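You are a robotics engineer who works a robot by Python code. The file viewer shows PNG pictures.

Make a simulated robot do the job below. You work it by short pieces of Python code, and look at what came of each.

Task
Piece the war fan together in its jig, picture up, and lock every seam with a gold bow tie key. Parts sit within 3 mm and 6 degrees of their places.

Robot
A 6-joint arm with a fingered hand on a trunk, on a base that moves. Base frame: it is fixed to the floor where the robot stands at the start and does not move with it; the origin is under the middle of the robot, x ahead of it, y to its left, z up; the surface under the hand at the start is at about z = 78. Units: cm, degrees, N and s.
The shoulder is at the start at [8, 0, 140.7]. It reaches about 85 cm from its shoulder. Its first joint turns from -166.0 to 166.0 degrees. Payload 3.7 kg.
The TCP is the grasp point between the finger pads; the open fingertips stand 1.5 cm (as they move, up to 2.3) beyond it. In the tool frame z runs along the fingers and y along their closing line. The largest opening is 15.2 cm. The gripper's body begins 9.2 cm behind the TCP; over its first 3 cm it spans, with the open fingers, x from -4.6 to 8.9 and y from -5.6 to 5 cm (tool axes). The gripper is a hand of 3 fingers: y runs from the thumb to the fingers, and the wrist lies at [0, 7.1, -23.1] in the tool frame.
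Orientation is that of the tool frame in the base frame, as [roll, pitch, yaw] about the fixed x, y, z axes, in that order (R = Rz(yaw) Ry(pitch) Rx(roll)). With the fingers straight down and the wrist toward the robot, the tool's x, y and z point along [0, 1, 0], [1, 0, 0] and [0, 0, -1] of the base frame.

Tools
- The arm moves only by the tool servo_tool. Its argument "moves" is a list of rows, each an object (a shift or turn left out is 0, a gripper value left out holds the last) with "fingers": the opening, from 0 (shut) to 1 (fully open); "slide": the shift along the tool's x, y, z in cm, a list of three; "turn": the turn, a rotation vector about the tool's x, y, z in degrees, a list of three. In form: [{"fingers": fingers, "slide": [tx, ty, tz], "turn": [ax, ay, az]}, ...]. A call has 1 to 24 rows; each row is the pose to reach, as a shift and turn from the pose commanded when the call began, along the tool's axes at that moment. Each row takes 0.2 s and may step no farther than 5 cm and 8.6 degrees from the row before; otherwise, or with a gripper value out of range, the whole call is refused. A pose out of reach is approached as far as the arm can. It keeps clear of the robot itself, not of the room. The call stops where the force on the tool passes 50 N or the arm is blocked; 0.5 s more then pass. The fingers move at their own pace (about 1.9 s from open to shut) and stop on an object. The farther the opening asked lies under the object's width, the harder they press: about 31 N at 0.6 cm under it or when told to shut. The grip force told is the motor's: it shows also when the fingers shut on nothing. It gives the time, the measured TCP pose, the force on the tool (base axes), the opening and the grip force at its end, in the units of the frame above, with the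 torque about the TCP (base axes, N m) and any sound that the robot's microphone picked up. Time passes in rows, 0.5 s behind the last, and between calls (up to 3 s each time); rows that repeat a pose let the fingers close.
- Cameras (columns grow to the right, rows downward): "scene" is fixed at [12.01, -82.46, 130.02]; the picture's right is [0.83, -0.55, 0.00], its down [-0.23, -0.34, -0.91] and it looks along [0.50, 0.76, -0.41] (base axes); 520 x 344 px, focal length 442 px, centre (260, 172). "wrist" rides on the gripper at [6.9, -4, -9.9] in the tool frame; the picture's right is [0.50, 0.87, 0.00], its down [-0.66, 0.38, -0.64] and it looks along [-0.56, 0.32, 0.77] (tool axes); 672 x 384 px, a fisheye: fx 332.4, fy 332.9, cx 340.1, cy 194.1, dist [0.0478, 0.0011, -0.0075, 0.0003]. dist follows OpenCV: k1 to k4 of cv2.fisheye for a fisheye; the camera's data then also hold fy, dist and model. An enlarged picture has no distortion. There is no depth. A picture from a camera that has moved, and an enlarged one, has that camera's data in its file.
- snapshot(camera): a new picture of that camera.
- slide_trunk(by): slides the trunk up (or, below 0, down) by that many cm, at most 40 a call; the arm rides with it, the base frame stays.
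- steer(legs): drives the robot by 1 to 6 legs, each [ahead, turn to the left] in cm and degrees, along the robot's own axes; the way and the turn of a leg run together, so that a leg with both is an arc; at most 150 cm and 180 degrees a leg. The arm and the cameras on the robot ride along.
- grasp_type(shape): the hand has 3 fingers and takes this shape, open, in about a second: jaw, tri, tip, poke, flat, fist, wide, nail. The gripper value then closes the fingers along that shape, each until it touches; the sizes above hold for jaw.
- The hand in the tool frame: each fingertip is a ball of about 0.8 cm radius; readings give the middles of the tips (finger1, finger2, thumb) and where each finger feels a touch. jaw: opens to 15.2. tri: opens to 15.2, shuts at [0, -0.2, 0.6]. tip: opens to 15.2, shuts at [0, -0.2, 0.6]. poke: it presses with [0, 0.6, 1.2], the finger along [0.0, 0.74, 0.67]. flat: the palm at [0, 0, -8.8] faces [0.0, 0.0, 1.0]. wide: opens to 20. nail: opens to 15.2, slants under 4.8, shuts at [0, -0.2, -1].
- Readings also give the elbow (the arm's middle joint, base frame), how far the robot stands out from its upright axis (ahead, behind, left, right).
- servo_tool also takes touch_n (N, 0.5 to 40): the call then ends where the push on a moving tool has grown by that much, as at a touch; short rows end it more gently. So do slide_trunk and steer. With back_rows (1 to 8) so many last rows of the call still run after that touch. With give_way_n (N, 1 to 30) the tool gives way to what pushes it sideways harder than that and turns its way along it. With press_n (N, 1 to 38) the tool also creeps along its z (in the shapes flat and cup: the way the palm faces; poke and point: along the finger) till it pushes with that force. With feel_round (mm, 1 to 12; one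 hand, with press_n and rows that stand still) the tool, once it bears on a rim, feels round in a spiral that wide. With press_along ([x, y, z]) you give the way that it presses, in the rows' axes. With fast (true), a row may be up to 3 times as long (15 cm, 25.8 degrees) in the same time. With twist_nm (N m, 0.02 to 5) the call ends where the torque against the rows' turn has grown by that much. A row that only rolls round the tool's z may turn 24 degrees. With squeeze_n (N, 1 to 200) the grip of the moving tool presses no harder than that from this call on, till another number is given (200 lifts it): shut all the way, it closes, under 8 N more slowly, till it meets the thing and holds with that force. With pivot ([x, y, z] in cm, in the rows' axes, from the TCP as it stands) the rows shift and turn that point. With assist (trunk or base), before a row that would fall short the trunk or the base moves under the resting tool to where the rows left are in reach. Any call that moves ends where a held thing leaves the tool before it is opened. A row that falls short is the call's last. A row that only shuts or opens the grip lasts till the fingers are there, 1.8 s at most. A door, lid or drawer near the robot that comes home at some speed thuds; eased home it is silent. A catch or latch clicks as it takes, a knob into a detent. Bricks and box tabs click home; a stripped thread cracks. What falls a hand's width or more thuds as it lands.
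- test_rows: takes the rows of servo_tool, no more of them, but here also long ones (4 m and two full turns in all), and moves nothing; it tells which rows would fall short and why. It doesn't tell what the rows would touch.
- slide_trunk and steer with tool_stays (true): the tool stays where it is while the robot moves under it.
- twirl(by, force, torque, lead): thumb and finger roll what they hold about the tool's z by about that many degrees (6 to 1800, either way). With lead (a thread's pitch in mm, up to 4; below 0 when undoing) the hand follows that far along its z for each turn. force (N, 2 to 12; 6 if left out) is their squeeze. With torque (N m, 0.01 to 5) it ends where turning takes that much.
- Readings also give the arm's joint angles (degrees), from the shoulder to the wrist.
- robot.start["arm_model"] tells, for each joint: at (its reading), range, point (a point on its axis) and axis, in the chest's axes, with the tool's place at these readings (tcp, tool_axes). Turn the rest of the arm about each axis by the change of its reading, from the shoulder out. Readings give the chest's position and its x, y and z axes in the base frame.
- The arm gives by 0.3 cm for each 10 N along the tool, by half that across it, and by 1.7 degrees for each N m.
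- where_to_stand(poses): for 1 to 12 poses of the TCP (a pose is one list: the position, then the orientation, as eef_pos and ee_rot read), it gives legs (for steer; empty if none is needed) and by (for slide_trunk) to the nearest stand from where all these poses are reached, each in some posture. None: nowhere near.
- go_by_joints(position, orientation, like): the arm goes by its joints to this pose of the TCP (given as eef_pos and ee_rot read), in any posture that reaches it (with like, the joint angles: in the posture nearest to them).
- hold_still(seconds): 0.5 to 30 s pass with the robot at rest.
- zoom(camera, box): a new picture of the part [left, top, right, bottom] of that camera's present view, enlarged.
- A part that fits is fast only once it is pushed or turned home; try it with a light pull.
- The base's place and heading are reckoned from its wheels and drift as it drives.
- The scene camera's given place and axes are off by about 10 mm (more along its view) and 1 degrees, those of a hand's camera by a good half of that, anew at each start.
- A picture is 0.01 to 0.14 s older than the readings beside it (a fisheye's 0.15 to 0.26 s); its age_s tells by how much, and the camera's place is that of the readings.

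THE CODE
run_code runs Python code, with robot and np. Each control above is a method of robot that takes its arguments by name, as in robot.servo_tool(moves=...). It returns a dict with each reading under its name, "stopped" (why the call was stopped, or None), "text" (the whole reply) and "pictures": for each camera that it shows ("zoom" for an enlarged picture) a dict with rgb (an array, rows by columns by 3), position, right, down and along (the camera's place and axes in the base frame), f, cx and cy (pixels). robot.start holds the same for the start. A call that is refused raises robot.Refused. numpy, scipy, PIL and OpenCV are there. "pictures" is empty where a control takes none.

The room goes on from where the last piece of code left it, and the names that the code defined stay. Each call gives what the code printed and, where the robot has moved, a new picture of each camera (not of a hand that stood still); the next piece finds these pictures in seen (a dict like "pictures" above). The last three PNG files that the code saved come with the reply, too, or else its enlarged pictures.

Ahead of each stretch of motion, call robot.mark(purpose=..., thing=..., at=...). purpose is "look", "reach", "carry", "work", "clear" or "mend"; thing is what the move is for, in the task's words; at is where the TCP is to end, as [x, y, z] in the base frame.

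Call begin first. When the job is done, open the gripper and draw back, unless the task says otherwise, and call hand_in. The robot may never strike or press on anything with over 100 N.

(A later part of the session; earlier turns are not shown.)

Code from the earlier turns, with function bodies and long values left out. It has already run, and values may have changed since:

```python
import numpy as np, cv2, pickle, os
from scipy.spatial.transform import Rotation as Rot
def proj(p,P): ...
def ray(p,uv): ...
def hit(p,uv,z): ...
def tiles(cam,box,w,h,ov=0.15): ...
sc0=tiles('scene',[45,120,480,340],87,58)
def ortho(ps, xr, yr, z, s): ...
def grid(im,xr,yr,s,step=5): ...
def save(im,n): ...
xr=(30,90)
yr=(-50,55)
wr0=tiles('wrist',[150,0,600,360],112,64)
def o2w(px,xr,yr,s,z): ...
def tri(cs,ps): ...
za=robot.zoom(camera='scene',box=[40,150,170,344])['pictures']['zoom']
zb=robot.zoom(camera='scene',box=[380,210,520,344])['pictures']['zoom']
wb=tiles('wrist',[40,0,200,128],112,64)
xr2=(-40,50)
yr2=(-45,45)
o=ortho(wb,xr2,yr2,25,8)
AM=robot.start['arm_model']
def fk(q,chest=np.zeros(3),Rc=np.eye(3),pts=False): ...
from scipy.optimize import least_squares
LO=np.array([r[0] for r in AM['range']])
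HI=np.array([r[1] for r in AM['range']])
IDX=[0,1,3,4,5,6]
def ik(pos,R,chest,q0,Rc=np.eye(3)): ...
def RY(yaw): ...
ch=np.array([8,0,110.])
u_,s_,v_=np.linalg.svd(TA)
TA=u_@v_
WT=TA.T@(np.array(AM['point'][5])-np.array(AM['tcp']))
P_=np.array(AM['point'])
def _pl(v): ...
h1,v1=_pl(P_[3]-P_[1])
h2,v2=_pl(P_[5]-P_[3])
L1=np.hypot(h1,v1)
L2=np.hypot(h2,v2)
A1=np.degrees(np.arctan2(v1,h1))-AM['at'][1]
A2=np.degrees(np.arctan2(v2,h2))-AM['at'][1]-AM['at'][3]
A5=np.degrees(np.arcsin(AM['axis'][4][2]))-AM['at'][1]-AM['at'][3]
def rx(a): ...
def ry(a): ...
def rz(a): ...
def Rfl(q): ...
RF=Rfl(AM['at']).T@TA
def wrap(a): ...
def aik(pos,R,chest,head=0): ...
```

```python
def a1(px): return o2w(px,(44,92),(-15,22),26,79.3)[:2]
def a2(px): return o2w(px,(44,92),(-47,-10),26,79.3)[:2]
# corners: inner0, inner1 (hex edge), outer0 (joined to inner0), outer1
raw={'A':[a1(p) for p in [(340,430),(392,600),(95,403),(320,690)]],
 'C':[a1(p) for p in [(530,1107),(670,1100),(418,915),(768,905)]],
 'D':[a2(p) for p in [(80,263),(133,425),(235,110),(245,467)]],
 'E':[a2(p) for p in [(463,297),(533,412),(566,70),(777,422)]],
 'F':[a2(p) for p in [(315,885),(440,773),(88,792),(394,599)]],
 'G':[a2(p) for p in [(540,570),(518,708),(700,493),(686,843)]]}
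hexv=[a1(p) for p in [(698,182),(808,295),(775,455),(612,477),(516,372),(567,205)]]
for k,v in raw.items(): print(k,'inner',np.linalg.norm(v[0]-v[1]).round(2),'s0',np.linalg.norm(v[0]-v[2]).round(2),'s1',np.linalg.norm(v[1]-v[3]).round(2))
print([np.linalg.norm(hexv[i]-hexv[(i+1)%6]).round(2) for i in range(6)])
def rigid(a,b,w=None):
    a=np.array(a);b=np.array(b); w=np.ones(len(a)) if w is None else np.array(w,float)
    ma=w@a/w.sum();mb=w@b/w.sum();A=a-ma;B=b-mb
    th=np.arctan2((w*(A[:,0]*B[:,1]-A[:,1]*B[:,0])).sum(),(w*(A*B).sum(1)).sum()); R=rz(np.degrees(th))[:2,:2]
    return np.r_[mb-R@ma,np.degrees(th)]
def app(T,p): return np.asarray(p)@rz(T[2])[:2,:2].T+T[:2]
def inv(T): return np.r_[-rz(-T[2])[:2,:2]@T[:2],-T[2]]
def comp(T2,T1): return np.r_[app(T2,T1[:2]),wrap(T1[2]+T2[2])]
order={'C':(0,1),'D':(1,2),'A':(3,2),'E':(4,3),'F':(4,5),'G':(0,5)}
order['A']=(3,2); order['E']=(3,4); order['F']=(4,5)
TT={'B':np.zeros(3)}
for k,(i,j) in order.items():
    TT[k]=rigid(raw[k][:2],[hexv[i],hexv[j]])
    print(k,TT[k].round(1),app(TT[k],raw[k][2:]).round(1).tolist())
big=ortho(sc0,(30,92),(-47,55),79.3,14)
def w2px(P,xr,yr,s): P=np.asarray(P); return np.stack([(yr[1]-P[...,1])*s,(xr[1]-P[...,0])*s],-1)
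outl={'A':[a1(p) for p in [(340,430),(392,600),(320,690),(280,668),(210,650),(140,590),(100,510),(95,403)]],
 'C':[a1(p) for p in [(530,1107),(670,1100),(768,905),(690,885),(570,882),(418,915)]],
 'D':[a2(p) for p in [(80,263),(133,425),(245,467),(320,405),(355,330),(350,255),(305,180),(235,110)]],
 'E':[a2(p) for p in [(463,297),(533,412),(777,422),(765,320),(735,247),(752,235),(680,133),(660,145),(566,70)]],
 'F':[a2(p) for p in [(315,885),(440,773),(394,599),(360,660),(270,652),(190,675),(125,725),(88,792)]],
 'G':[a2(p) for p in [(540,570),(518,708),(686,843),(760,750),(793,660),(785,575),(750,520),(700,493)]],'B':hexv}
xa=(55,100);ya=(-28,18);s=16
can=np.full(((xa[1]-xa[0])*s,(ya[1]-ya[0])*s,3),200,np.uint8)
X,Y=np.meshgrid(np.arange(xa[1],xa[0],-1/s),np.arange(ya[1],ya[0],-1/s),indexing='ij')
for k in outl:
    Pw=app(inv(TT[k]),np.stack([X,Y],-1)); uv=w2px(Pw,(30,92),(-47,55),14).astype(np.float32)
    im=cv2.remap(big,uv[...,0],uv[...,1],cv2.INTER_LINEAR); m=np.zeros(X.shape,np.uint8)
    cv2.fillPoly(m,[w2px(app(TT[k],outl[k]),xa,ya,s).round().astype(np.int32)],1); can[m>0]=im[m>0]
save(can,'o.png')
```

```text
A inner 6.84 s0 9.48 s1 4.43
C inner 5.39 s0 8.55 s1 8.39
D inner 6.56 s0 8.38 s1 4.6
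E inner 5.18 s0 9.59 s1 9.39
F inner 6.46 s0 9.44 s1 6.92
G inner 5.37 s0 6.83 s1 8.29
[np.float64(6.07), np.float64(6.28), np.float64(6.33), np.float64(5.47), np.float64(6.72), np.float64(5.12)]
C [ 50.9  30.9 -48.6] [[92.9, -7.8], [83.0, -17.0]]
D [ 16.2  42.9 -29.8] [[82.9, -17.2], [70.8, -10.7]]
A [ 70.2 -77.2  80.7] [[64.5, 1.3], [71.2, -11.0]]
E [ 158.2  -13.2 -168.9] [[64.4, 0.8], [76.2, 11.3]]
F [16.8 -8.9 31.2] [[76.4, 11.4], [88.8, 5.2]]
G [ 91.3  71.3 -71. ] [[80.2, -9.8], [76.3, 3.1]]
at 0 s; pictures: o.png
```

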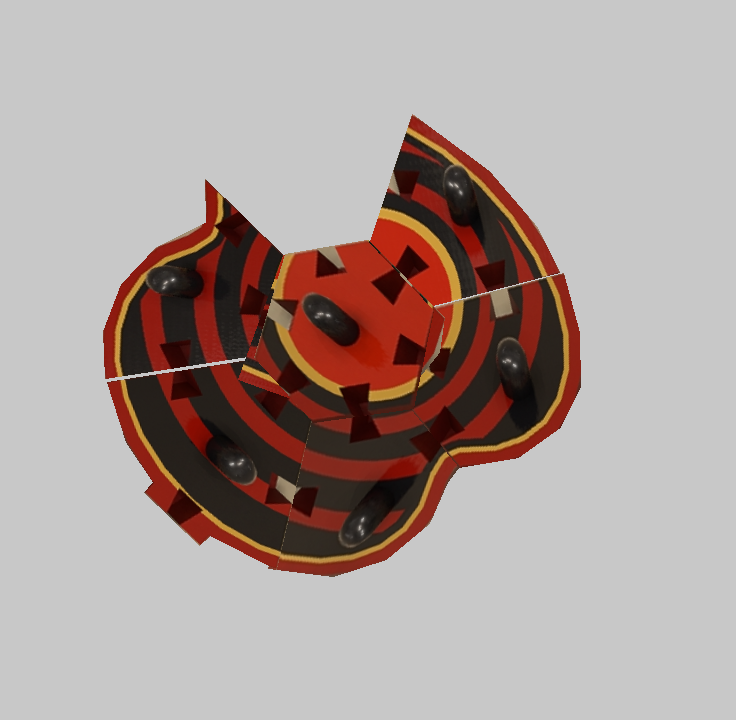

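```python
TT['G']=rigid(raw['G'][:2],[hexv[5],hexv[0]])
knob={'A':a1((232,568)),'B':a1((665,328)),'H':a1((683,748)),'C':a1((592,957)),'D':a2((255,303)),'E':a2((620,275)),'F':a2((285,730)),'G':a2((693,662))}
stub=app(TT['E'],[a2((680,133)),a2((752,235))]); hc=np.mean(hexv,0)
ax=np.degrees(np.arctan2(*(hc-stub.mean(0))[::-1])); print(ax,np.linalg.norm(hc-stub.mean(0)))
TJ=np.r_[0,0,4-ax]; TJ[:2]=np.array([43.8,32.4])-app(TJ,stub.mean(0))
off=np.array([-0.7,-1.4])
plan={}
for k in 'ABCDEFG':
    T=comp(TJ,TT[k]); plan[k]=(knob[k]+off,app(T,knob[k]),T[2])
plan['H']=(knob['H']+off,np.array([37.5,32.0]),99)
for k,v in plan.items(): print(k,v[0].round(1),v[1].round(1),round(v[2]))
hv=app(TJ,hexv); slots=[]
for i in range(6):
    a,b=hv[i],hv[(i+1)%6]; slots.append(np.r_[(a+b)/2,np.degrees(np.arctan2(*(b-a)[::-1]))+90])
for k,j in (('C',0),('C',1),('D',1),('E',0),('E',1),('F',1)):
    a,b=app(comp(TJ,TT[k]),[raw[k][j],raw[k][j+2]]); slots.append(np.r_[(a+b)/2,np.degrees(np.arctan2(*(b-a)[::-1]))+90])
slots.append(np.array([43.8,32.4,4])); slots=np.array(slots); slots[:,2]=(slots[:,2]+90)%180-90; print(slots.round(1))
keys0=np.array([[82,8,2],[82,3.5,0],[61,11,-45],[55,10,-88],[51,6.5,2],[49,9.5,-40],[57,-12,-30],[51,-15.5,-55],[52.5,-19,5],[53,-23.5,5],[53.5,-28,5],[53.7,-32,5],[55,-39.5,-70]])
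def vik(pos,R,chest,head=0):
    # vectorised, elbow-down & j6<0 branch; returns q[...,7], margin, D
    Rc=rz(head); W=(pos+R@WT-chest)@Rc-P_[1]; R=Rc.T@R
    r=np.hypot(W[...,0],W[...,1]); D=np.hypot(r,W[...,2]); b=np.arctan2(W[...,1],W[...,0])
    c=(D*D-L1*L1-L2*L2)/(2*L1*L2); e=np.arccos(np.clip(c,-1,1))
    a1_=np.arctan2(W[...,2],r)-np.arctan2(L2*np.sin(e),L1+L2*np.cos(e))
    q2=np.degrees(a1_)-A1; q4=np.degrees(a1_+e)-A2-q2; p=np.radians(A5+q2+q4)
    cb,sb,cp,sp=np.cos(b),np.sin(b),np.cos(p),np.sin(p); zz=np.zeros_like(b)
    Bt=np.stack([np.stack([cb*cp,sb*cp,sp],-1),np.stack([-sb,cb,zz],-1),np.stack([-cb*sp,-sb*sp,cp],-1)],-2)
    M=Bt@R@RF.T
    q=np.stack([-np.degrees(b),q2,zz,q4,np.degrees(np.arctan2(M[...,1,0],-M[...,2,0])),-np.degrees(np.arccos(np.clip(M[...,0,0],-1,1))),np.degrees(np.arctan2(M[...,0,1],M[...,0,2]))],-1)
    m=np.minimum((q-LO)[...,IDX].min(-1),(HI-q)[...,IDX].min(-1))
    m=np.minimum(m,(L1+L2-0.3-D)*5)
    return q,m,D
CZ=np.arange(102,142,4.)
tl=[(0,0)]+[(t*np.cos(a),t*np.sin(a)) for t in (4,8,12,16,20,25,30) for a in np.radians(np.arange(0,360,30))]
tl=np.array(tl); TM=np.linalg.norm(tl,axis=1); RT=Rot.from_rotvec(np.radians(np.c_[tl,np.zeros(len(tl))])).as_matrix()
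def feas(xy,yaws,base,zs=(81,85)):
    R=np.array([RY(y) for y in yaws])[:,None]@RT[None]
    best=np.full(R.shape[:2],-99.); side=np.zeros(R.shape[:2])
    for cz in CZ:
        ms=[vik(np.r_[xy,z],R,np.r_[base[:2],cz],base[2]) for z in zs]
        m=np.minimum(*[x[1] for x in ms]); side=np.where(m>best,np.sign(ms[0][0][...,6]),side); best=np.maximum(best,m)
    return best>2,side
def evalbase(base):
    ys=np.arange(-180,180,5); o={}
    for k,(p,q,dt) in plan.items():
        f1,s1=feas(p,ys,base); f2,s2=feas(q,ys+dt,base)
        g=lambda f: int(TM[f.any(0)].min()) if f.any() else None
        o[k]=(g(f1&f2&(s1==s2)),g(f1&f2),g(f1),g(f2))
    kk=[];ss=[]
    for L,arr in ((kk,keys0),(ss,slots)):
        for x in arr:
            f,s=feas(x[:2],[x[2]+90,x[2]-90],base); f2,s=feas(x[:2],[x[2],x[2]+180],base); L.append((g(f),g(f2)))
    return o,kk,ss
for by in (-5,0,5,10,15):
    o,kk,ss=evalbase(np.array([7-by*0.07,by,0])); print(by,o,'\n  keys',kk,'\n  slots',ss)
```

```text
-42.73232256334157 15.855414775721677
A [69.5 11.7] [54.1 24.2] 127
B [78.7 -5. ] [59.8 33.5] 47
C [54.5 -2.2] [70.2 33.8] -2
D [ 79.6 -21.2] [65.2 23.9] 17
E [ 80.7 -35.2] [48.8 33.4] -122
F [ 63.2 -22.4] [54.7 42.4] 78
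G [ 65.8 -38.1] [65.8 43.5] 156
H [62.5 -5.7] [37.5 32. ] 99
[[ 64.6  33.7   1. ]
 [ 62.1  28.9 -54.9]
 [ 56.9  28.9  54.4]
 [ 54.4  33.5  -0.8]
 [ 57.3  37.9 -60.2]
 [ 62.4  38.2  56.7]
 [ 68.3  38.4 -61.6]
 [ 68.3  29.   61.4]
 [ 59.2  24.7  -3.6]
 [ 50.4  28.3 -56.6]
 [ 50.6  38.7  55.5]
 [ 60.   42.9   2.7]
 [ 43.8  32.4   4. ]]
-5 {'A': (0, 0, 0, 0), 'B': (0, 0, 0, 0), 'C': (4, 4, 0, 4), 'D': (0, 0, 0, 0), 'E': (None, None, 16, 0), 'F': (0, 0, 0, 0), 'G': (12, 12, 0, 12), 'H': (0, 0, 0, 0)} 
  keys [(4, 20), (8, 20), (0, 0), (0, 0), (0, 0), (0, 0), (0, 0), (0, 0), (0, 0), (0, 0), (0, 0), (0, 0), (0, 0)] 
  slots [(0, 0), (0, 12), (0, 0), (0, 0), (0, 0), (0, 8), (20, 8), (0, 0), (0, 0), (0, 0), (8, 0), (4, 4), (0, 0)]
0 {'A': (0, 0, 0, 0), 'B': (0, 0, 0, 0), 'C': (0, 0, 0, 0), 'D': (4, 4, 4, 0), 'E': (None, None, 24, 0), 'F': (0, 0, 0, 0), 'G': (12, 4, 0, 0), 'H': (0, 0, 0, 0)} 
  keys [(16, 20), (20, 20), (0, 0), (0, 0), (0, 0), (0, 0), (0, 0), (0, 0), (0, 0), (0, 0), (0, 0), (0, 0), (0, 0)] 
  slots [(0, 0), (0, 8), (0, 0), (0, 0), (0, 0), (0, 0), (15, 8), (0, 0), (0, 0), (0, 8), (0, 0), (0, 0), (0, 0)]
5 {'A': (0, 0, 0, 0), 'B': (0, 0, 0, 0), 'C': (0, 0, 0, 0), 'D': (12, 12, 12, 0), 'E': (None, None, None, 0), 'F': (0, 0, 0, 0), 'G': (12, 4, 0, 0), 'H': (0, 0, 0, 0)} 
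  keys [(25, 20), (24, 20), (0, 0), (0, 8), (16, 0), (0, 0), (0, 0), (0, 0), (0, 0), (0, 0), (0, 0), (0, 0), (0, 0)] 
  slots [(0, 0), (0, 0), (0, 0), (0, 0), (0, 0), (0, 0), (11, 16), (0, 0), (0, 0), (0, 20), (0, 0), (0, 0), (0, 0)]
10 {'A': (11, 0, 0, 0), 'B': (0, 0, 0, 0), 'C': (0, 0, 0, 0), 'D': (16, 16, 16, 0), 'E': (None, None, None, 0), 'F': (0, 0, 0, 0), 'G': (16, 12, 12, 0), 'H': (0, 0, 0, 0)} 
  keys [(20, 20), (16, 20), (0, 0), (0, 16), (4, 0), (0, 0), (16, 0), (0, 0), (0, 0), (0, 0), (0, 0), (0, 0), (0, 7)] 
  slots [(0, 0), (0, 0), (0, 0), (0, 0), (0, 12), (0, 0), (4, 20), (0, 0), (0, 0), (0, 4), (0, 0), (0, 0), (0, 0)]
15 {'A': (11, 0, 0, 0), 'B': (4, 4, 4, 0), 'C': (0, 0, 0, 0), 'D': (24, 24, 24, 0), 'E': (None, None, None, 0), 'F': (0, 0, 0, 0), 'G': (25, 20, 20, 0), 'H': (0, 0, 0, 0)} 
  keys [(8, 24), (8, 25), (0, 0), (0, 0), (0, 0), (0, 0), (16, 0), (0, 0), (0, 0), (0, 0), (0, 0), (0, 0), (4, 20)] 
  slots [(0, 0), (0, 0), (0, 0), (0, 0), (0, 16), (0, 0), (0, 8), (0, 0), (0, 0), (0, 0), (0, 0), (0, 0), (0, 0)]
at 0 s; pictures: none, as the robot has not moved
```

```python
p=robot.start['pictures']['scene']
for uv in [(447,43),(420,47),(240,24),(255,32)]:
    d=ray(p,np.array(uv,float)); print(uv,[(p['position']+d*(x-p['position'][0])/d[0]).round(0).tolist() for x in (82,88,96)])
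LOG=[]
def st(r,full=False):
    global cur
    cur=r; LOG.append({k:v for k,v in r.items() if k!='pictures'})
    print('t',r.get('time'),'pos',r['eef_pos'],'rot',r['ee_rot'],'F',r['wrist_force'],'w',r['gripper_width'],'gf',r['grip_force'],'chest',r['chest position'],'stop',r['stopped'])
    if full: print(r['text'])
    return r
robot.mark(purpose='reach',thing='war fan parts on the tray',at=[58.5,30,105.8])
r=st(robot.steer(legs=[[6.8,0]]),True)
```

```text
(447, 43) [[82.0, -35.0, 119.0], [88.0, -31.0, 118.0], [96.0, -26.0, 117.0]]
(420, 47) [[82.0, -30.0, 118.0], [88.0, -25.0, 116.0], [96.0, -19.0, 115.0]]
(240, 24) [[82.0, 34.0, 116.0], [88.0, 44.0, 115.0], [96.0, 57.0, 113.0]]
(255, 32) [[82.0, 26.0, 115.0], [88.0, 35.0, 113.0], [96.0, 47.0, 112.0]]
t 1.6 pos [59.09, 29.98, 105.63] rot [-179.6, 0.1, 90.1] F [0.4, 0.0, 0.0] w 15.2 gf 0.0 chest [7.28, -0.06, 140.74] stop None
time: 1.6
eef_pos: [59.09, 29.98, 105.63]
ee_rot: [-179.6, 0.1, 90.1]
wrist_force: [0.4, 0.0, 0.0]
torque: [-0.02, 0.0, 0.03]
gripper_width: 15.2
grip_force: 0.0
shape: jaw
fingertips: [[7.39, 4.18, 0.59], [-7.31, 4.15, 0.55], [0.04, -8.44, 0.56]]
joint angles: [-30.4, 77.6, 0.0, 2.4, 20.9, -114.5, 33.2]
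elbow: [44.35, 16.93, 136.92]
trunk travel left (down, up): [-76.8, 7.2]
robot x, y, heading: [6.83, 0.14, 0.3]
stands out: [65.6, 26.8, 39.5, 30.4]
chest position: [7.28, -0.06, 140.74]
chest axes: [[1.0, 0.0004, -0.0026], [-0.0004, 1.0, -0.0004], [0.0026, 0.0004, 1.0]]
at 2 s; pictures: scene, wrist
```

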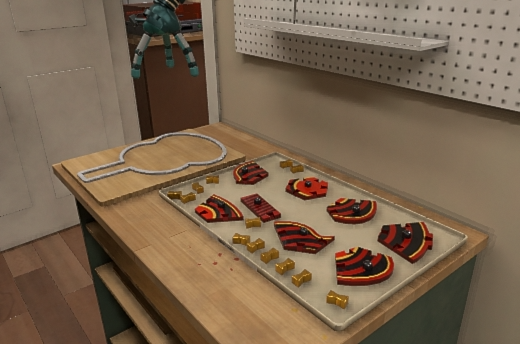

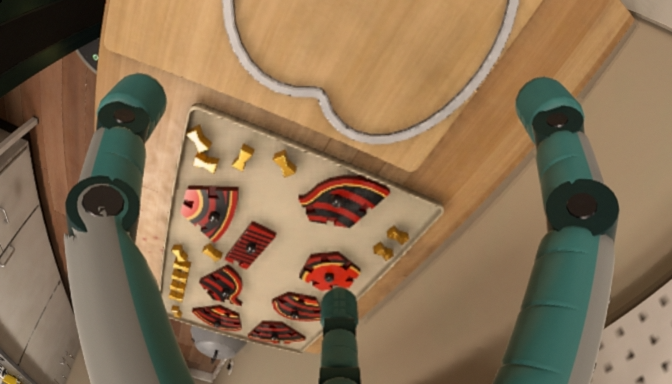

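```python
from scipy.spatial.transform import Slerp
def pose(r=None):
    r=r or cur
    return np.array(r['eef_pos'],float),Rot.from_euler('xyz',r['ee_rot'],degrees=True).as_matrix()
def ang(Ra,Rb): return np.degrees(Rot.from_matrix(Ra.T@Rb).magnitude())
def heading(): a=cur['chest axes'][0]; return np.degrees(np.arctan2(a[1],a[0]))
def dense(wps,start,sm=0):
    p,R=start; Ps=[p];Rs=[R]
    for (p2,R2) in wps:
        p2=np.asarray(p2,float); n=max(1,int(np.ceil(max(np.linalg.norm(p2-p)/0.25,ang(R,R2)/0.5))))
        rv=Rot.from_matrix(R.T@R2).as_rotvec()
        for i in range(1,n+1): Ps.append(p+(p2-p)*i/n); Rs.append(R@Rot.from_rotvec(rv*i/n).as_matrix())
        p,R=p2,R2
    Ps=np.array(Ps)
    if sm and len(Ps)>2*sm:
        Q=Ps.copy()
        for i in range(len(Ps)):
            k=min(sm,i,len(Ps)-1-i); Q[i]=Ps[i-k:i+k+1].mean(0)
        Ps=Q
    return Ps,np.array(Rs)
def mkrows(wps,start=None,vl=4.5,va=8.0,sm=6,ease=True):
    start=start or pose(); Ps,Rs=dense(wps,start,sm)
    ds=np.maximum(np.linalg.norm(np.diff(Ps,axis=0),axis=1)/vl,np.degrees(Rot.from_matrix(np.transpose(Rs[:-1],(0,2,1))@Rs[1:]).magnitude())/va)
    S=np.r_[0,np.cumsum(np.maximum(ds,1e-6))]; L=S[-1]
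    for n in range(1,200):
        w=np.ones(n)
        if ease and n>=4: w[0]=0.55;w[-1]=0.35;w[-2]=0.75
        if w.sum()>=L: break
    s=np.cumsum(w)/w.sum()*L; s[-1]=L
    P=np.stack([np.interp(s,S,Ps[:,i]) for i in range(3)],1); R=Slerp(S,Rot.from_matrix(Rs))(s).as_matrix()
    return list(zip(P,R))
def check(rows,cz=None,verbose=True):
    ch=np.array(cur['chest position'],float)
    if cz is not None: ch[2]=cz
    P=np.array([r[0] for r in rows]);R=np.array([r[1] for r in rows]); q,m,D=vik(P,R,ch,heading())
    ez=ch[2]+L1*np.sin(np.radians(q[:,1]+A1)); jump=np.abs(np.diff(q,axis=0)).max() if len(q)>1 else 0
    if verbose: print('rows',len(rows),'margin %.1f'%m.min(),'Dmax %.1f'%D.max(),'elbow z %.0f'%ez.min(),'jump %.0f'%jump,'q_end',q[-1].round(0))
    return m.min(),ez.min(),jump
def tomoves(rows,start,f=None):
    p0,R0=start; mv=[]
    for i,(p,R) in enumerate(rows):
        d={'slide':(R0.T@(p-p0)).round(4).tolist(),'turn':np.degrees(Rot.from_matrix(R0.T@R).as_rotvec()).round(3).tolist()}
        if f is not None: d['fingers']=float(f[i] if np.ndim(f) else f)
        mv.append(d)
    return mv
CMD=None
def go(wps,f=None,force=False,vl=4.5,va=8.0,sm=6,ease=True,extra=0,**kw):
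    global CMD
    start=CMD or pose(); rows=mkrows(wps,start,vl,va,sm,ease); rows+=[rows[-1]]*extra
    m,ez,jump=check(rows)
    if not force: assert m>0 and ez>90 and jump<45,'path fails'
    while rows:
        part,rows=rows[:24],rows[24:]
        r=robot.servo_tool(moves=tomoves(part,start,f),**kw); start=part[-1]; CMD=start
        if r['stopped']: CMD=None; break
    st(r); p,R=pose()
    if CMD: print('  err',(p-CMD[0]).round(2),np.degrees(Rot.from_matrix(R@CMD[1].T).as_rotvec()).round(2))
    return r
VIEWS={}
def view(name,box=[0,0,672,384],w=224):
    ps=tiles('wrist',box,w,min(w,box[3]-box[1]),0.1); VIEWS[name]={'ps':ps,'cur':{k:v for k,v in cur.items() if k!='pictures'}}; return ps
ps=view('v0'); print(len(ps),ps[0]['position'],[round(p['f']) for p in ps])
robot.mark(purpose='reach',thing='war fan parts on the tray',at=[60,24,103])
r=go([([60,24,103],RY(15))],f=0.4)
print(r['fingertips'],r['joint angles'])
ps=view('v1')
```

```text
8 [ 55.08  36.78 115.69] [295, 812, 822, 487, 469, 817, 828, 492]
rows 11 margin -12.6 Dmax 60.1 elbow z 117 jump 10 q_end [ -20.   40.    0.   77.   42. -108.  112.]
Traceback (most recent call last):
  File "code12", line 65, in <module>
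    r=go([([60,24,103],RY(15))],f=0.4)
  File "code12", line 52, in go
    if not force: assert m>0 and ez>90 and jump<45,'path fails'
                         ^^^^^^^^^^^^^^^^^^^^^^^^^
AssertionError: path fails
at 2 s; pictures: 118_zoom.png, 119_zoom.png, 120_zoom.png
```

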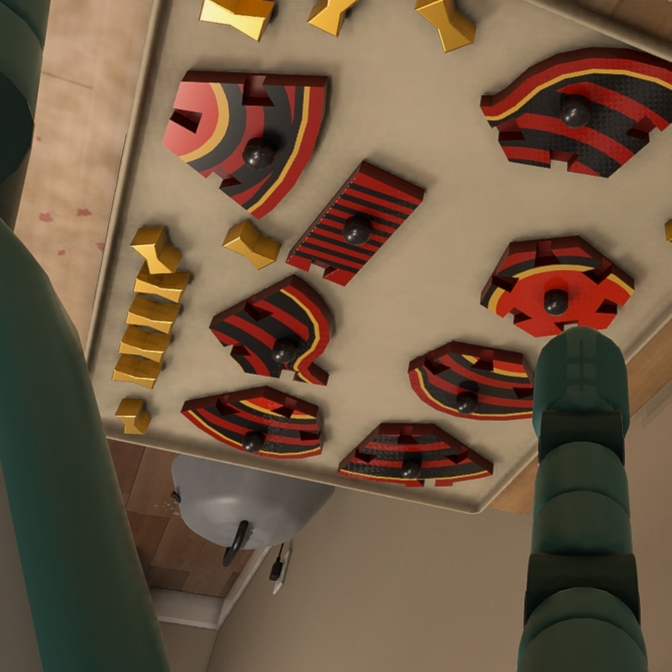

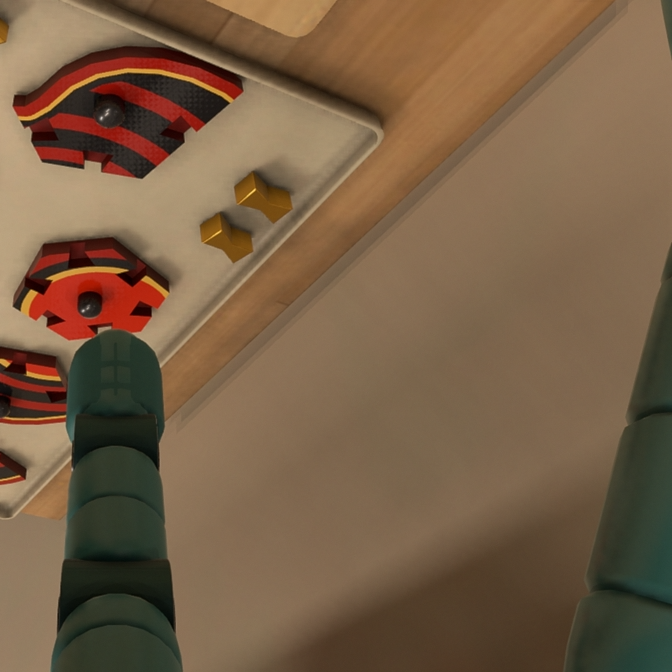

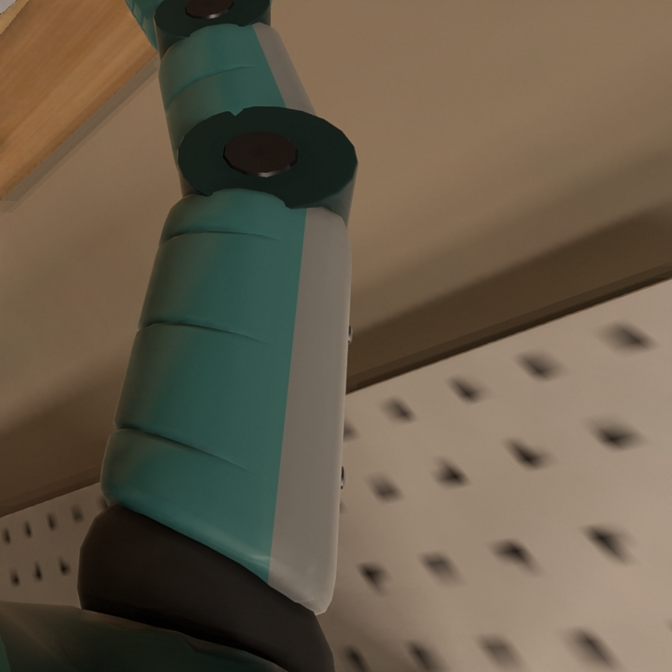

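```python
def chest(): return np.array(cur['chest position'],float)
def afk(q,ch=None,head=None):
    ch=chest() if ch is None else ch; head=heading() if head is None else head
    a=np.radians(q[1]+A1);b=np.radians(q[1]+q[3]+A2)
    W=P_[1]+rz(-q[0])@np.array([L1*np.cos(a)+L2*np.cos(b),0,L1*np.sin(a)+L2*np.sin(b)]); R=Rfl(q)@RF
    return ch+rz(head)@(W-R@WT),rz(head)@R
def jwps(a,b,n=16):
    qa=vik(np.asarray(a[0],float),a[1],chest(),heading())[0]; qb=vik(np.asarray(b[0],float),b[1],chest(),heading())[0]
    w=[afk(qa+(qb-qa)*i/n) for i in range(1,n)]+[(np.asarray(b[0],float),b[1])]
    return w
def desc(w):
    for p,R in w: print('  ',np.round(p,1),'tilt %.0f'%np.degrees(np.arccos(-R[2,2])),'yaw %.0f'%np.degrees(np.arctan2(R[1,0],R[0,0])))
print(afk(np.array(cur['joint angles']))[0],cur['eef_pos'])
w=jwps(pose(),([61,25,99],RY(15))); desc(w[::3]); check(mkrows(w))
robot.mark(purpose='reach',thing='war fan parts on the tray',at=[61,25,99])
m=check(mkrows(w))
if m[0]>-3 and min(p[2] for p,R in w)>92:
    r=go(w,f=0.4,force=True)
    print(r['fingertips'],r['joint angles'])
    ps=view('v1'); o=ortho(ps,xr,yr,79.8,14); save(grid(o,xr,yr,14),'o.png')
```

```text
[ 59.26906599  29.89080086 105.79591429] [59.09, 29.98, 105.63]
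   [ 59.8  29.7 104.9] tilt 1 yaw 86
   [ 61.5  28.5 103.1] tilt 5 yaw 72
   [ 62.3  27.4 101.6] tilt 7 yaw 57
   [ 62.5  26.3 100.4] tilt 6 yaw 43
   [62.  25.5 99.5] tilt 4 yaw 29
   [61. 25. 99.] tilt 0 yaw 15
rows 11 margin -9.3 Dmax 60.4 elbow z 117 jump 7 q_end [ -21.   41.    0.   67.   40. -100.  106.]
rows 11 margin -9.3 Dmax 60.4 elbow z 117 jump 7 q_end [ -21.   41.    0.   67.   40. -100.  106.]
at 2 s; pictures: none, as the robot has not moved
```

```python
def eul(R): return Rot.from_matrix(R).as_euler('xyz',degrees=True).round(3).tolist()
def gj(p,R):
    global CMD
    q,m,D=vik(np.asarray(p,float),R,chest(),heading()); print('q',q.round(0),'m',m.round(1)); assert m>0
    r=robot.go_by_joints(position=[float(x) for x in p],orientation=eul(R),like=q.round(1).tolist()); st(r); CMD=None
    return r
robot.mark(purpose='reach',thing='war fan parts on the tray',at=[61,25,100])
r=gj([61,25,100],RY(15)); print(r['text'])
ps=view('v1'); o=ortho(ps,(25,90),yr,79.8,14); save(grid(o,(25,90),yr,14),'o.png')
```

```text
q [ -21.   41.    0.   69.   41. -101.  108.] m 13.5
t 3.9 pos [60.88, 25.13, 100.09] rot [-179.9, -0.3, 15.0] F [0.5, -0.9, -0.3] w 15.2 gf 0.0 chest [6.75, 0.05, 140.57] stop None
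time: 3.9
eef_pos: [60.88, 25.13, 100.09]
ee_rot: [-179.9, -0.3, 15.0]
wrist_force: [0.5, -0.9, -0.3]
torque: [-0.03, 0.03, 0.0]
gripper_width: 15.2
grip_force: 0.0
shape: jaw
fingertips: [[7.39, 4.18, 0.59], [-7.31, 4.15, 0.55], [0.04, -8.44, 0.56]]
joint angles: [-20.8, 41.7, 0.0, 68.3, 40.8, -101.4, 107.2]
elbow: [38.73, 8.98, 117.57]
trunk travel left (down, up): [-76.8, 7.2]
robot x, y, heading: [6.8, 0.14, 0.3]
stands out: [63.3, 26.8, 34.3, 30.4]
chest position: [6.75, 0.05, 140.57]
chest axes: [[1.0, 0.0005, 0.0], [-0.0005, 1.0, -0.0001], [0.0, 0.0001, 1.0]]
at 4 s; pictures: scene, wrist, o.png
```

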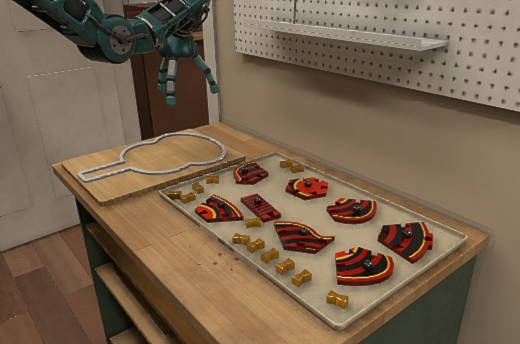

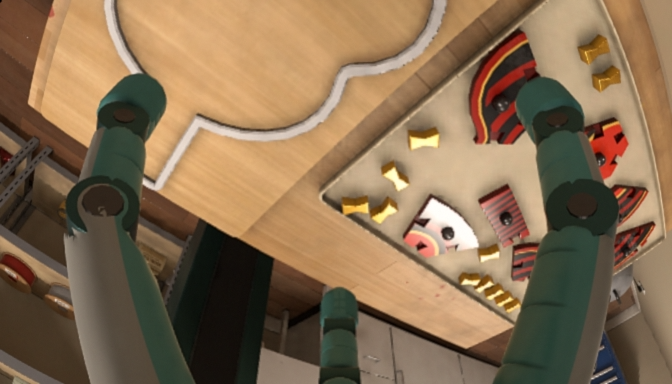

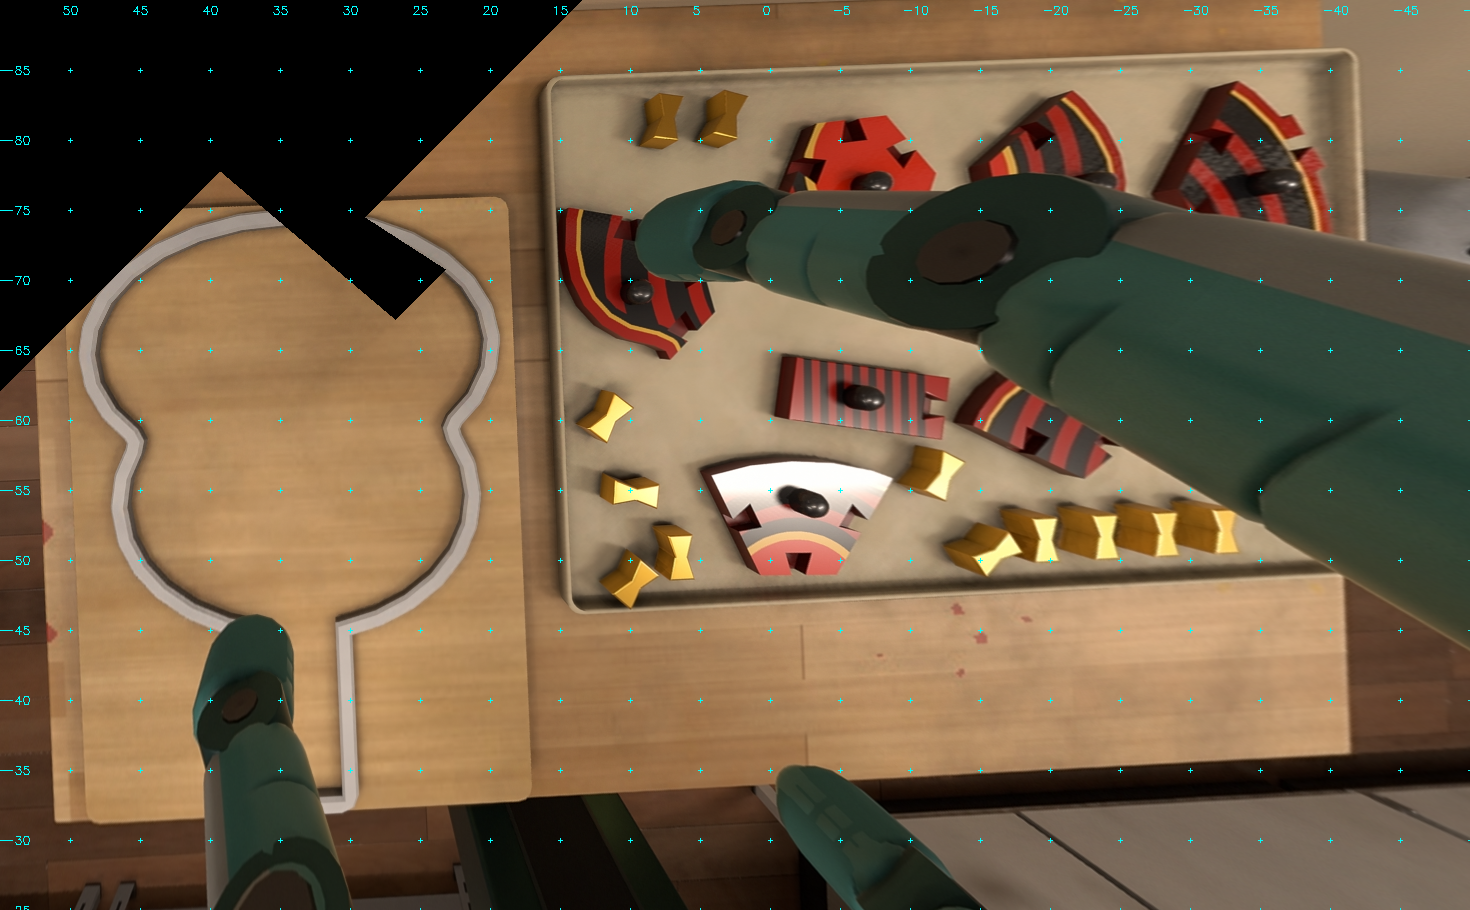

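```python
robot.mark(purpose='reach',thing='war fan parts on the tray',at=[66,16,100])
r=go([([66,16,100],RY(-45))],f=0.3); print(r['fingertips'],r['joint angles'])
ps=view('v2'); o=ortho(ps,(25,90),yr,79.8,14); save(grid(o,(25,90),yr,14),'o.png')
```

```text
rows 9 margin 15.3 Dmax 53.7 elbow z 115 jump 6 q_end [-13.  35.   0.  81.  20. -81. 152.]
t 6.2 pos [66.06, 16.03, 99.96] rot [179.6, 0.0, -45.0] F [-0.6, 0.3, 0.1] w 4.45 gf 0.1 chest [6.75, 0.05, 140.57] stop None
  err [ 0.06  0.03 -0.04] [-0.28  0.28 -0.  ]
[[1.98, 1.16, 0.44], [-2.01, 1.19, 0.41], [-0.01, -2.95, 0.5]] [-13.4, 35.3, 0.0, 80.7, 19.8, -81.3, 151.6]
at 6 s; pictures: scene, wrist, o.png
```

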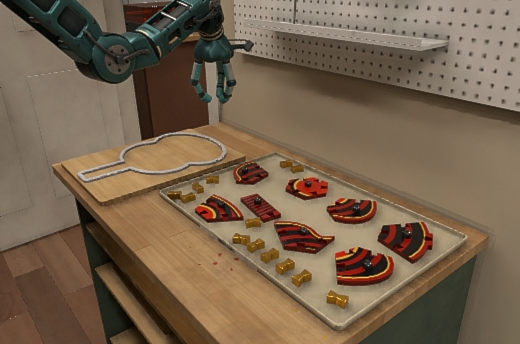

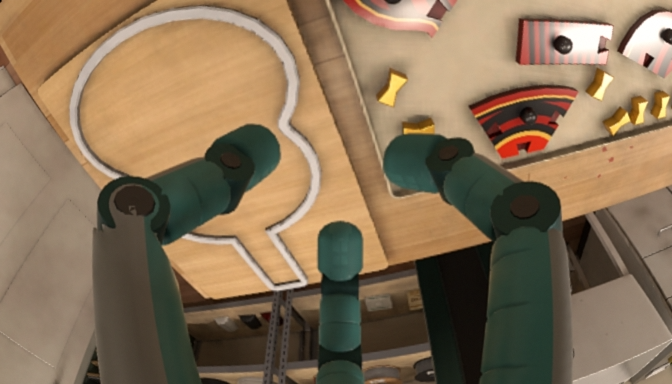

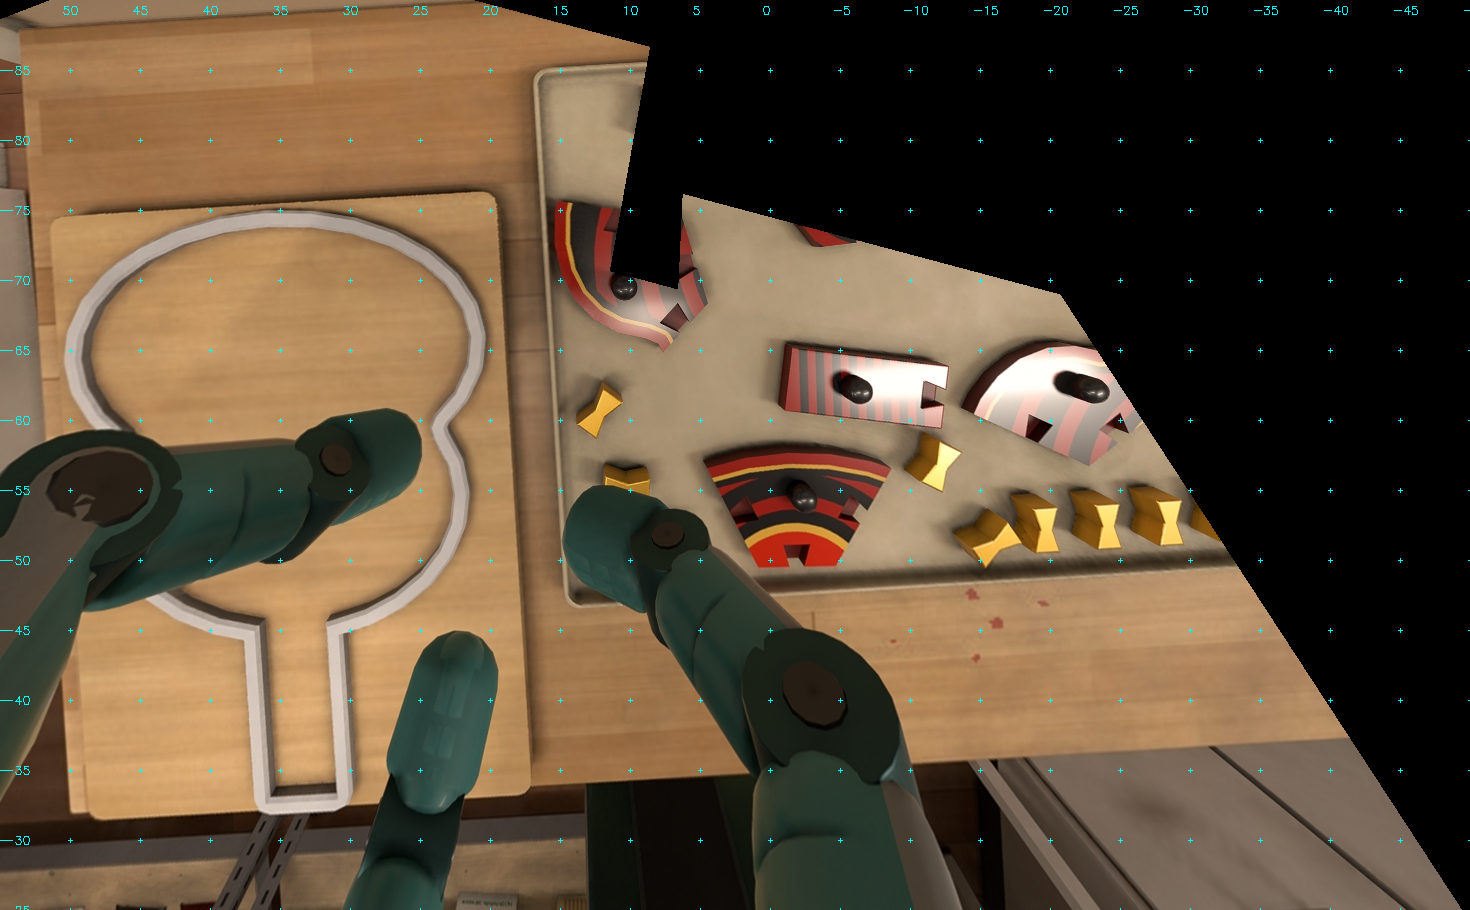

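```python
ps=view('v2b',[30,0,330,300],112)
robot.mark(purpose='reach',thing='bottom part of the war fan',at=[69,-16,98])
r=go([([69,-16,98],RY(-88))],f=0.3); print(r['fingertips'],r['joint angles'])
ps=view('v3'); o=ortho(ps,(25,90),yr,79.8,14); save(grid(o,(25,90),yr,14),'o.png')
```

```text
rows 9 margin 13.1 Dmax 53.6 elbow z 114 jump 4 q_end [ 19.  39.   0.  70.  14. -71. 159.]
t 8.4 pos [69.02, -16.13, 98.02] rot [179.8, 0.0, -87.8] F [-0.6, 0.1, 0.7] w 4.64 gf 0.1 chest [6.75, -0.0, 140.57] stop None
  err [ 0.02 -0.13  0.02] [-0.01  0.2   0.2 ]
[[2.63, 1.48, 0.55], [-2.68, 1.45, 0.63], [-0.06, -3.06, 0.56]] [19.2, 38.6, 0.0, 69.9, 14.3, -71.2, 158.7]
at 8 s; pictures: scene, wrist, o.png
```

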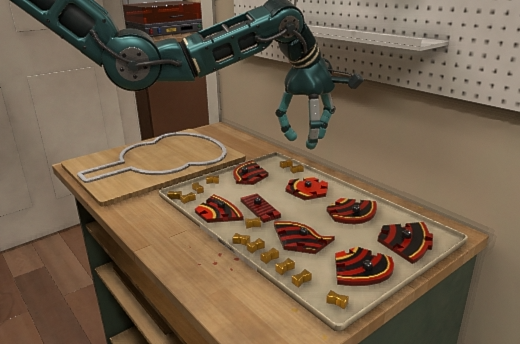

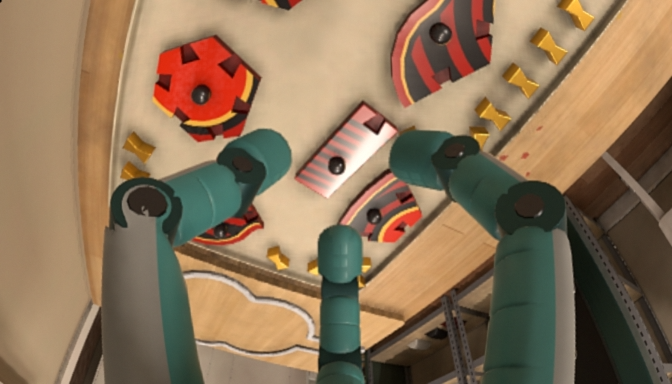

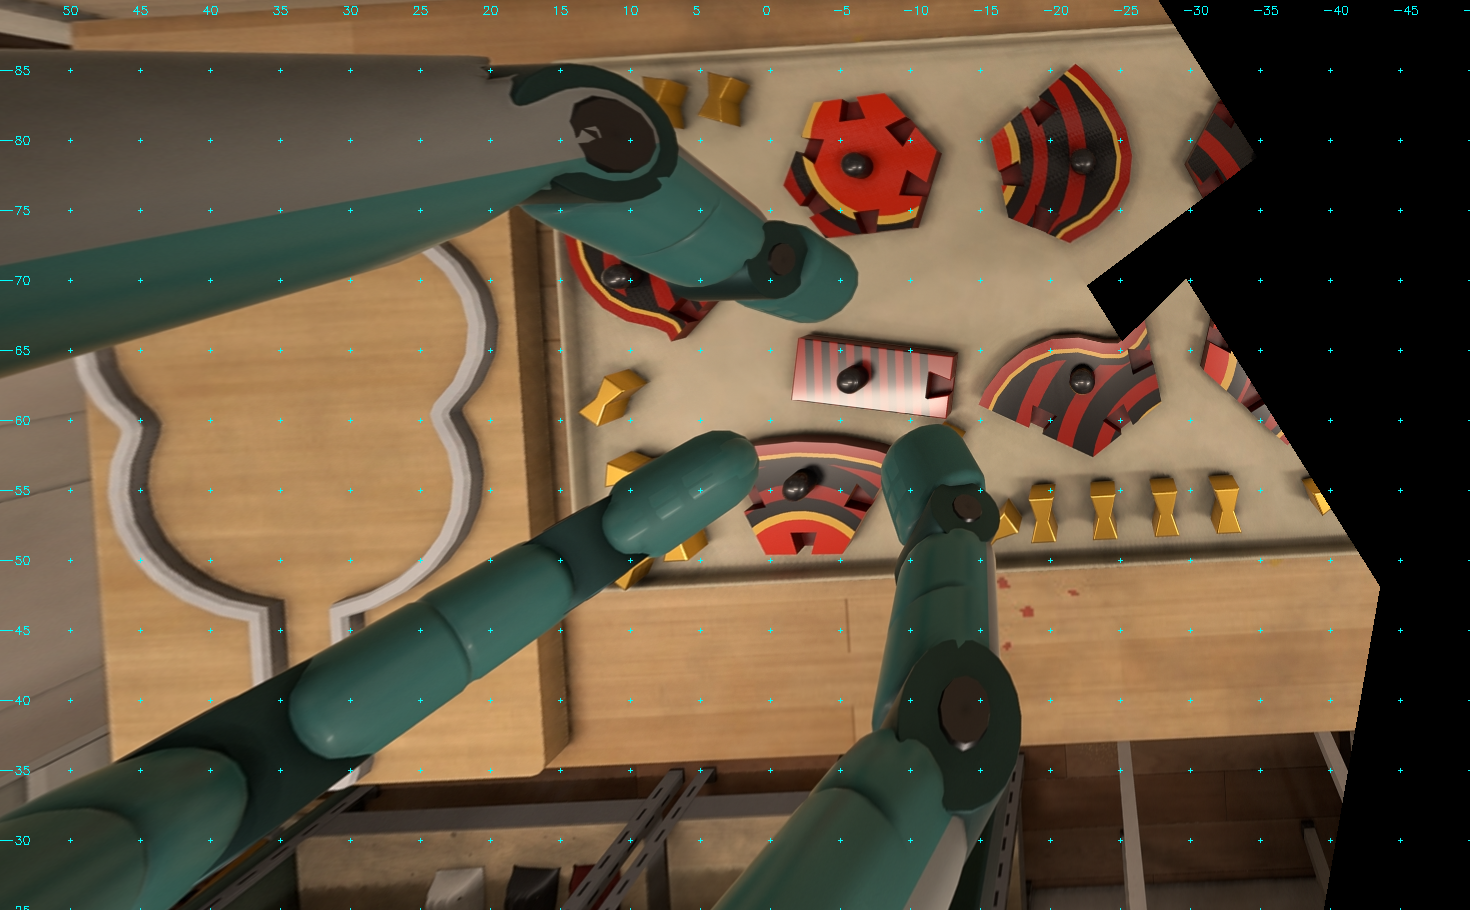

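```python
ps=view('v3b',[100,0,620,260],130)
VIEWS['s']={'ps':wr0}; VIEWS['scene']={'ps':sc0}
sift=cv2.SIFT_create(contrastThreshold=0.012,edgeThreshold=12)
XR=(30,88);YR=(-45,52);S_=20
def handmask(o):
    o=o.astype(int); m=((o[...,1]>o[...,0]+8)|(o.sum(-1)==0)).astype(np.uint8)
    m=cv2.morphologyEx(m,cv2.MORPH_OPEN,np.ones((5,5)))
    return cv2.dilate(m,np.ones((15,15)))
FE={}
for n,ks in (('s',['s']),('v0',['v0']),('v1',['v1']),('v2',['v2','v2b']),('v3',['v3','v3b']),('scene',['scene'])):
    ps=sum([VIEWS[k]['ps'] for k in ks],[]); o=ortho(ps,XR,YR,79.5,S_)
    g=cv2.createCLAHE(2.0,(12,8)).apply(o[...,0]//2+o[...,1]//2)
    kp,de=sift.detectAndCompute(g,255*(1-handmask(o)))
    FE[n]=dict(o=o,ps=ps,xy=np.array([o2w(k.pt,XR,YR,S_,79.5) for k in kp]),de=de,ang=np.array([k.angle for k in kp]),sz=np.array([k.size for k in kp]))
    print(n,len(kp))
import itertools
MT=[]
for a,b in itertools.combinations(FE,2):
    A,B=FE[a],FE[b]
    d=np.linalg.norm(A['xy'][:,None]-B['xy'][None],axis=2); 
    dd=np.sqrt(np.maximum((A['de']**2).sum(1)[:,None]+(B['de']**2).sum(1)[None]-2*A['de']@B['de'].T,0))
    dd[(d>5)|(np.abs(wrap(A['ang'][:,None]-B['ang'][None]))>20)|(np.abs(np.log(A['sz'][:,None]/B['sz'][None]))>0.3)]=1e4
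    j=dd.argmin(1); s2=np.partition(dd,1,axis=1)[:,:2]; ok=(s2[:,0]<220)&(s2[:,0]<0.7*s2[:,1])&(dd.argmin(0)[j]==np.arange(len(j)))&(A['sz']<25)
    for i in np.where(ok)[0]: MT.append((a,b,A['xy'][i],B['xy'][j[i]]))
    print(a,b,ok.sum(),end='; ')
save(np.vstack([FE['v3']['o'][:700],FE['v2']['o'][:700]]),'o.png')
```

```text
s 5793
v0 6117
v1 5985
v2 4862
v3 5470
scene 11706
s v0 530; s v1 312; s v2 185; s v3 179; s scene 311; v0 v1 379; v0 v2 190; v0 v3 144; v0 scene 194; v1 v2 379; v1 v3 252; v1 scene 290; v2 v3 272; v2 scene 388; v3 scene 444;
at 8 s; pictures: o.png
```

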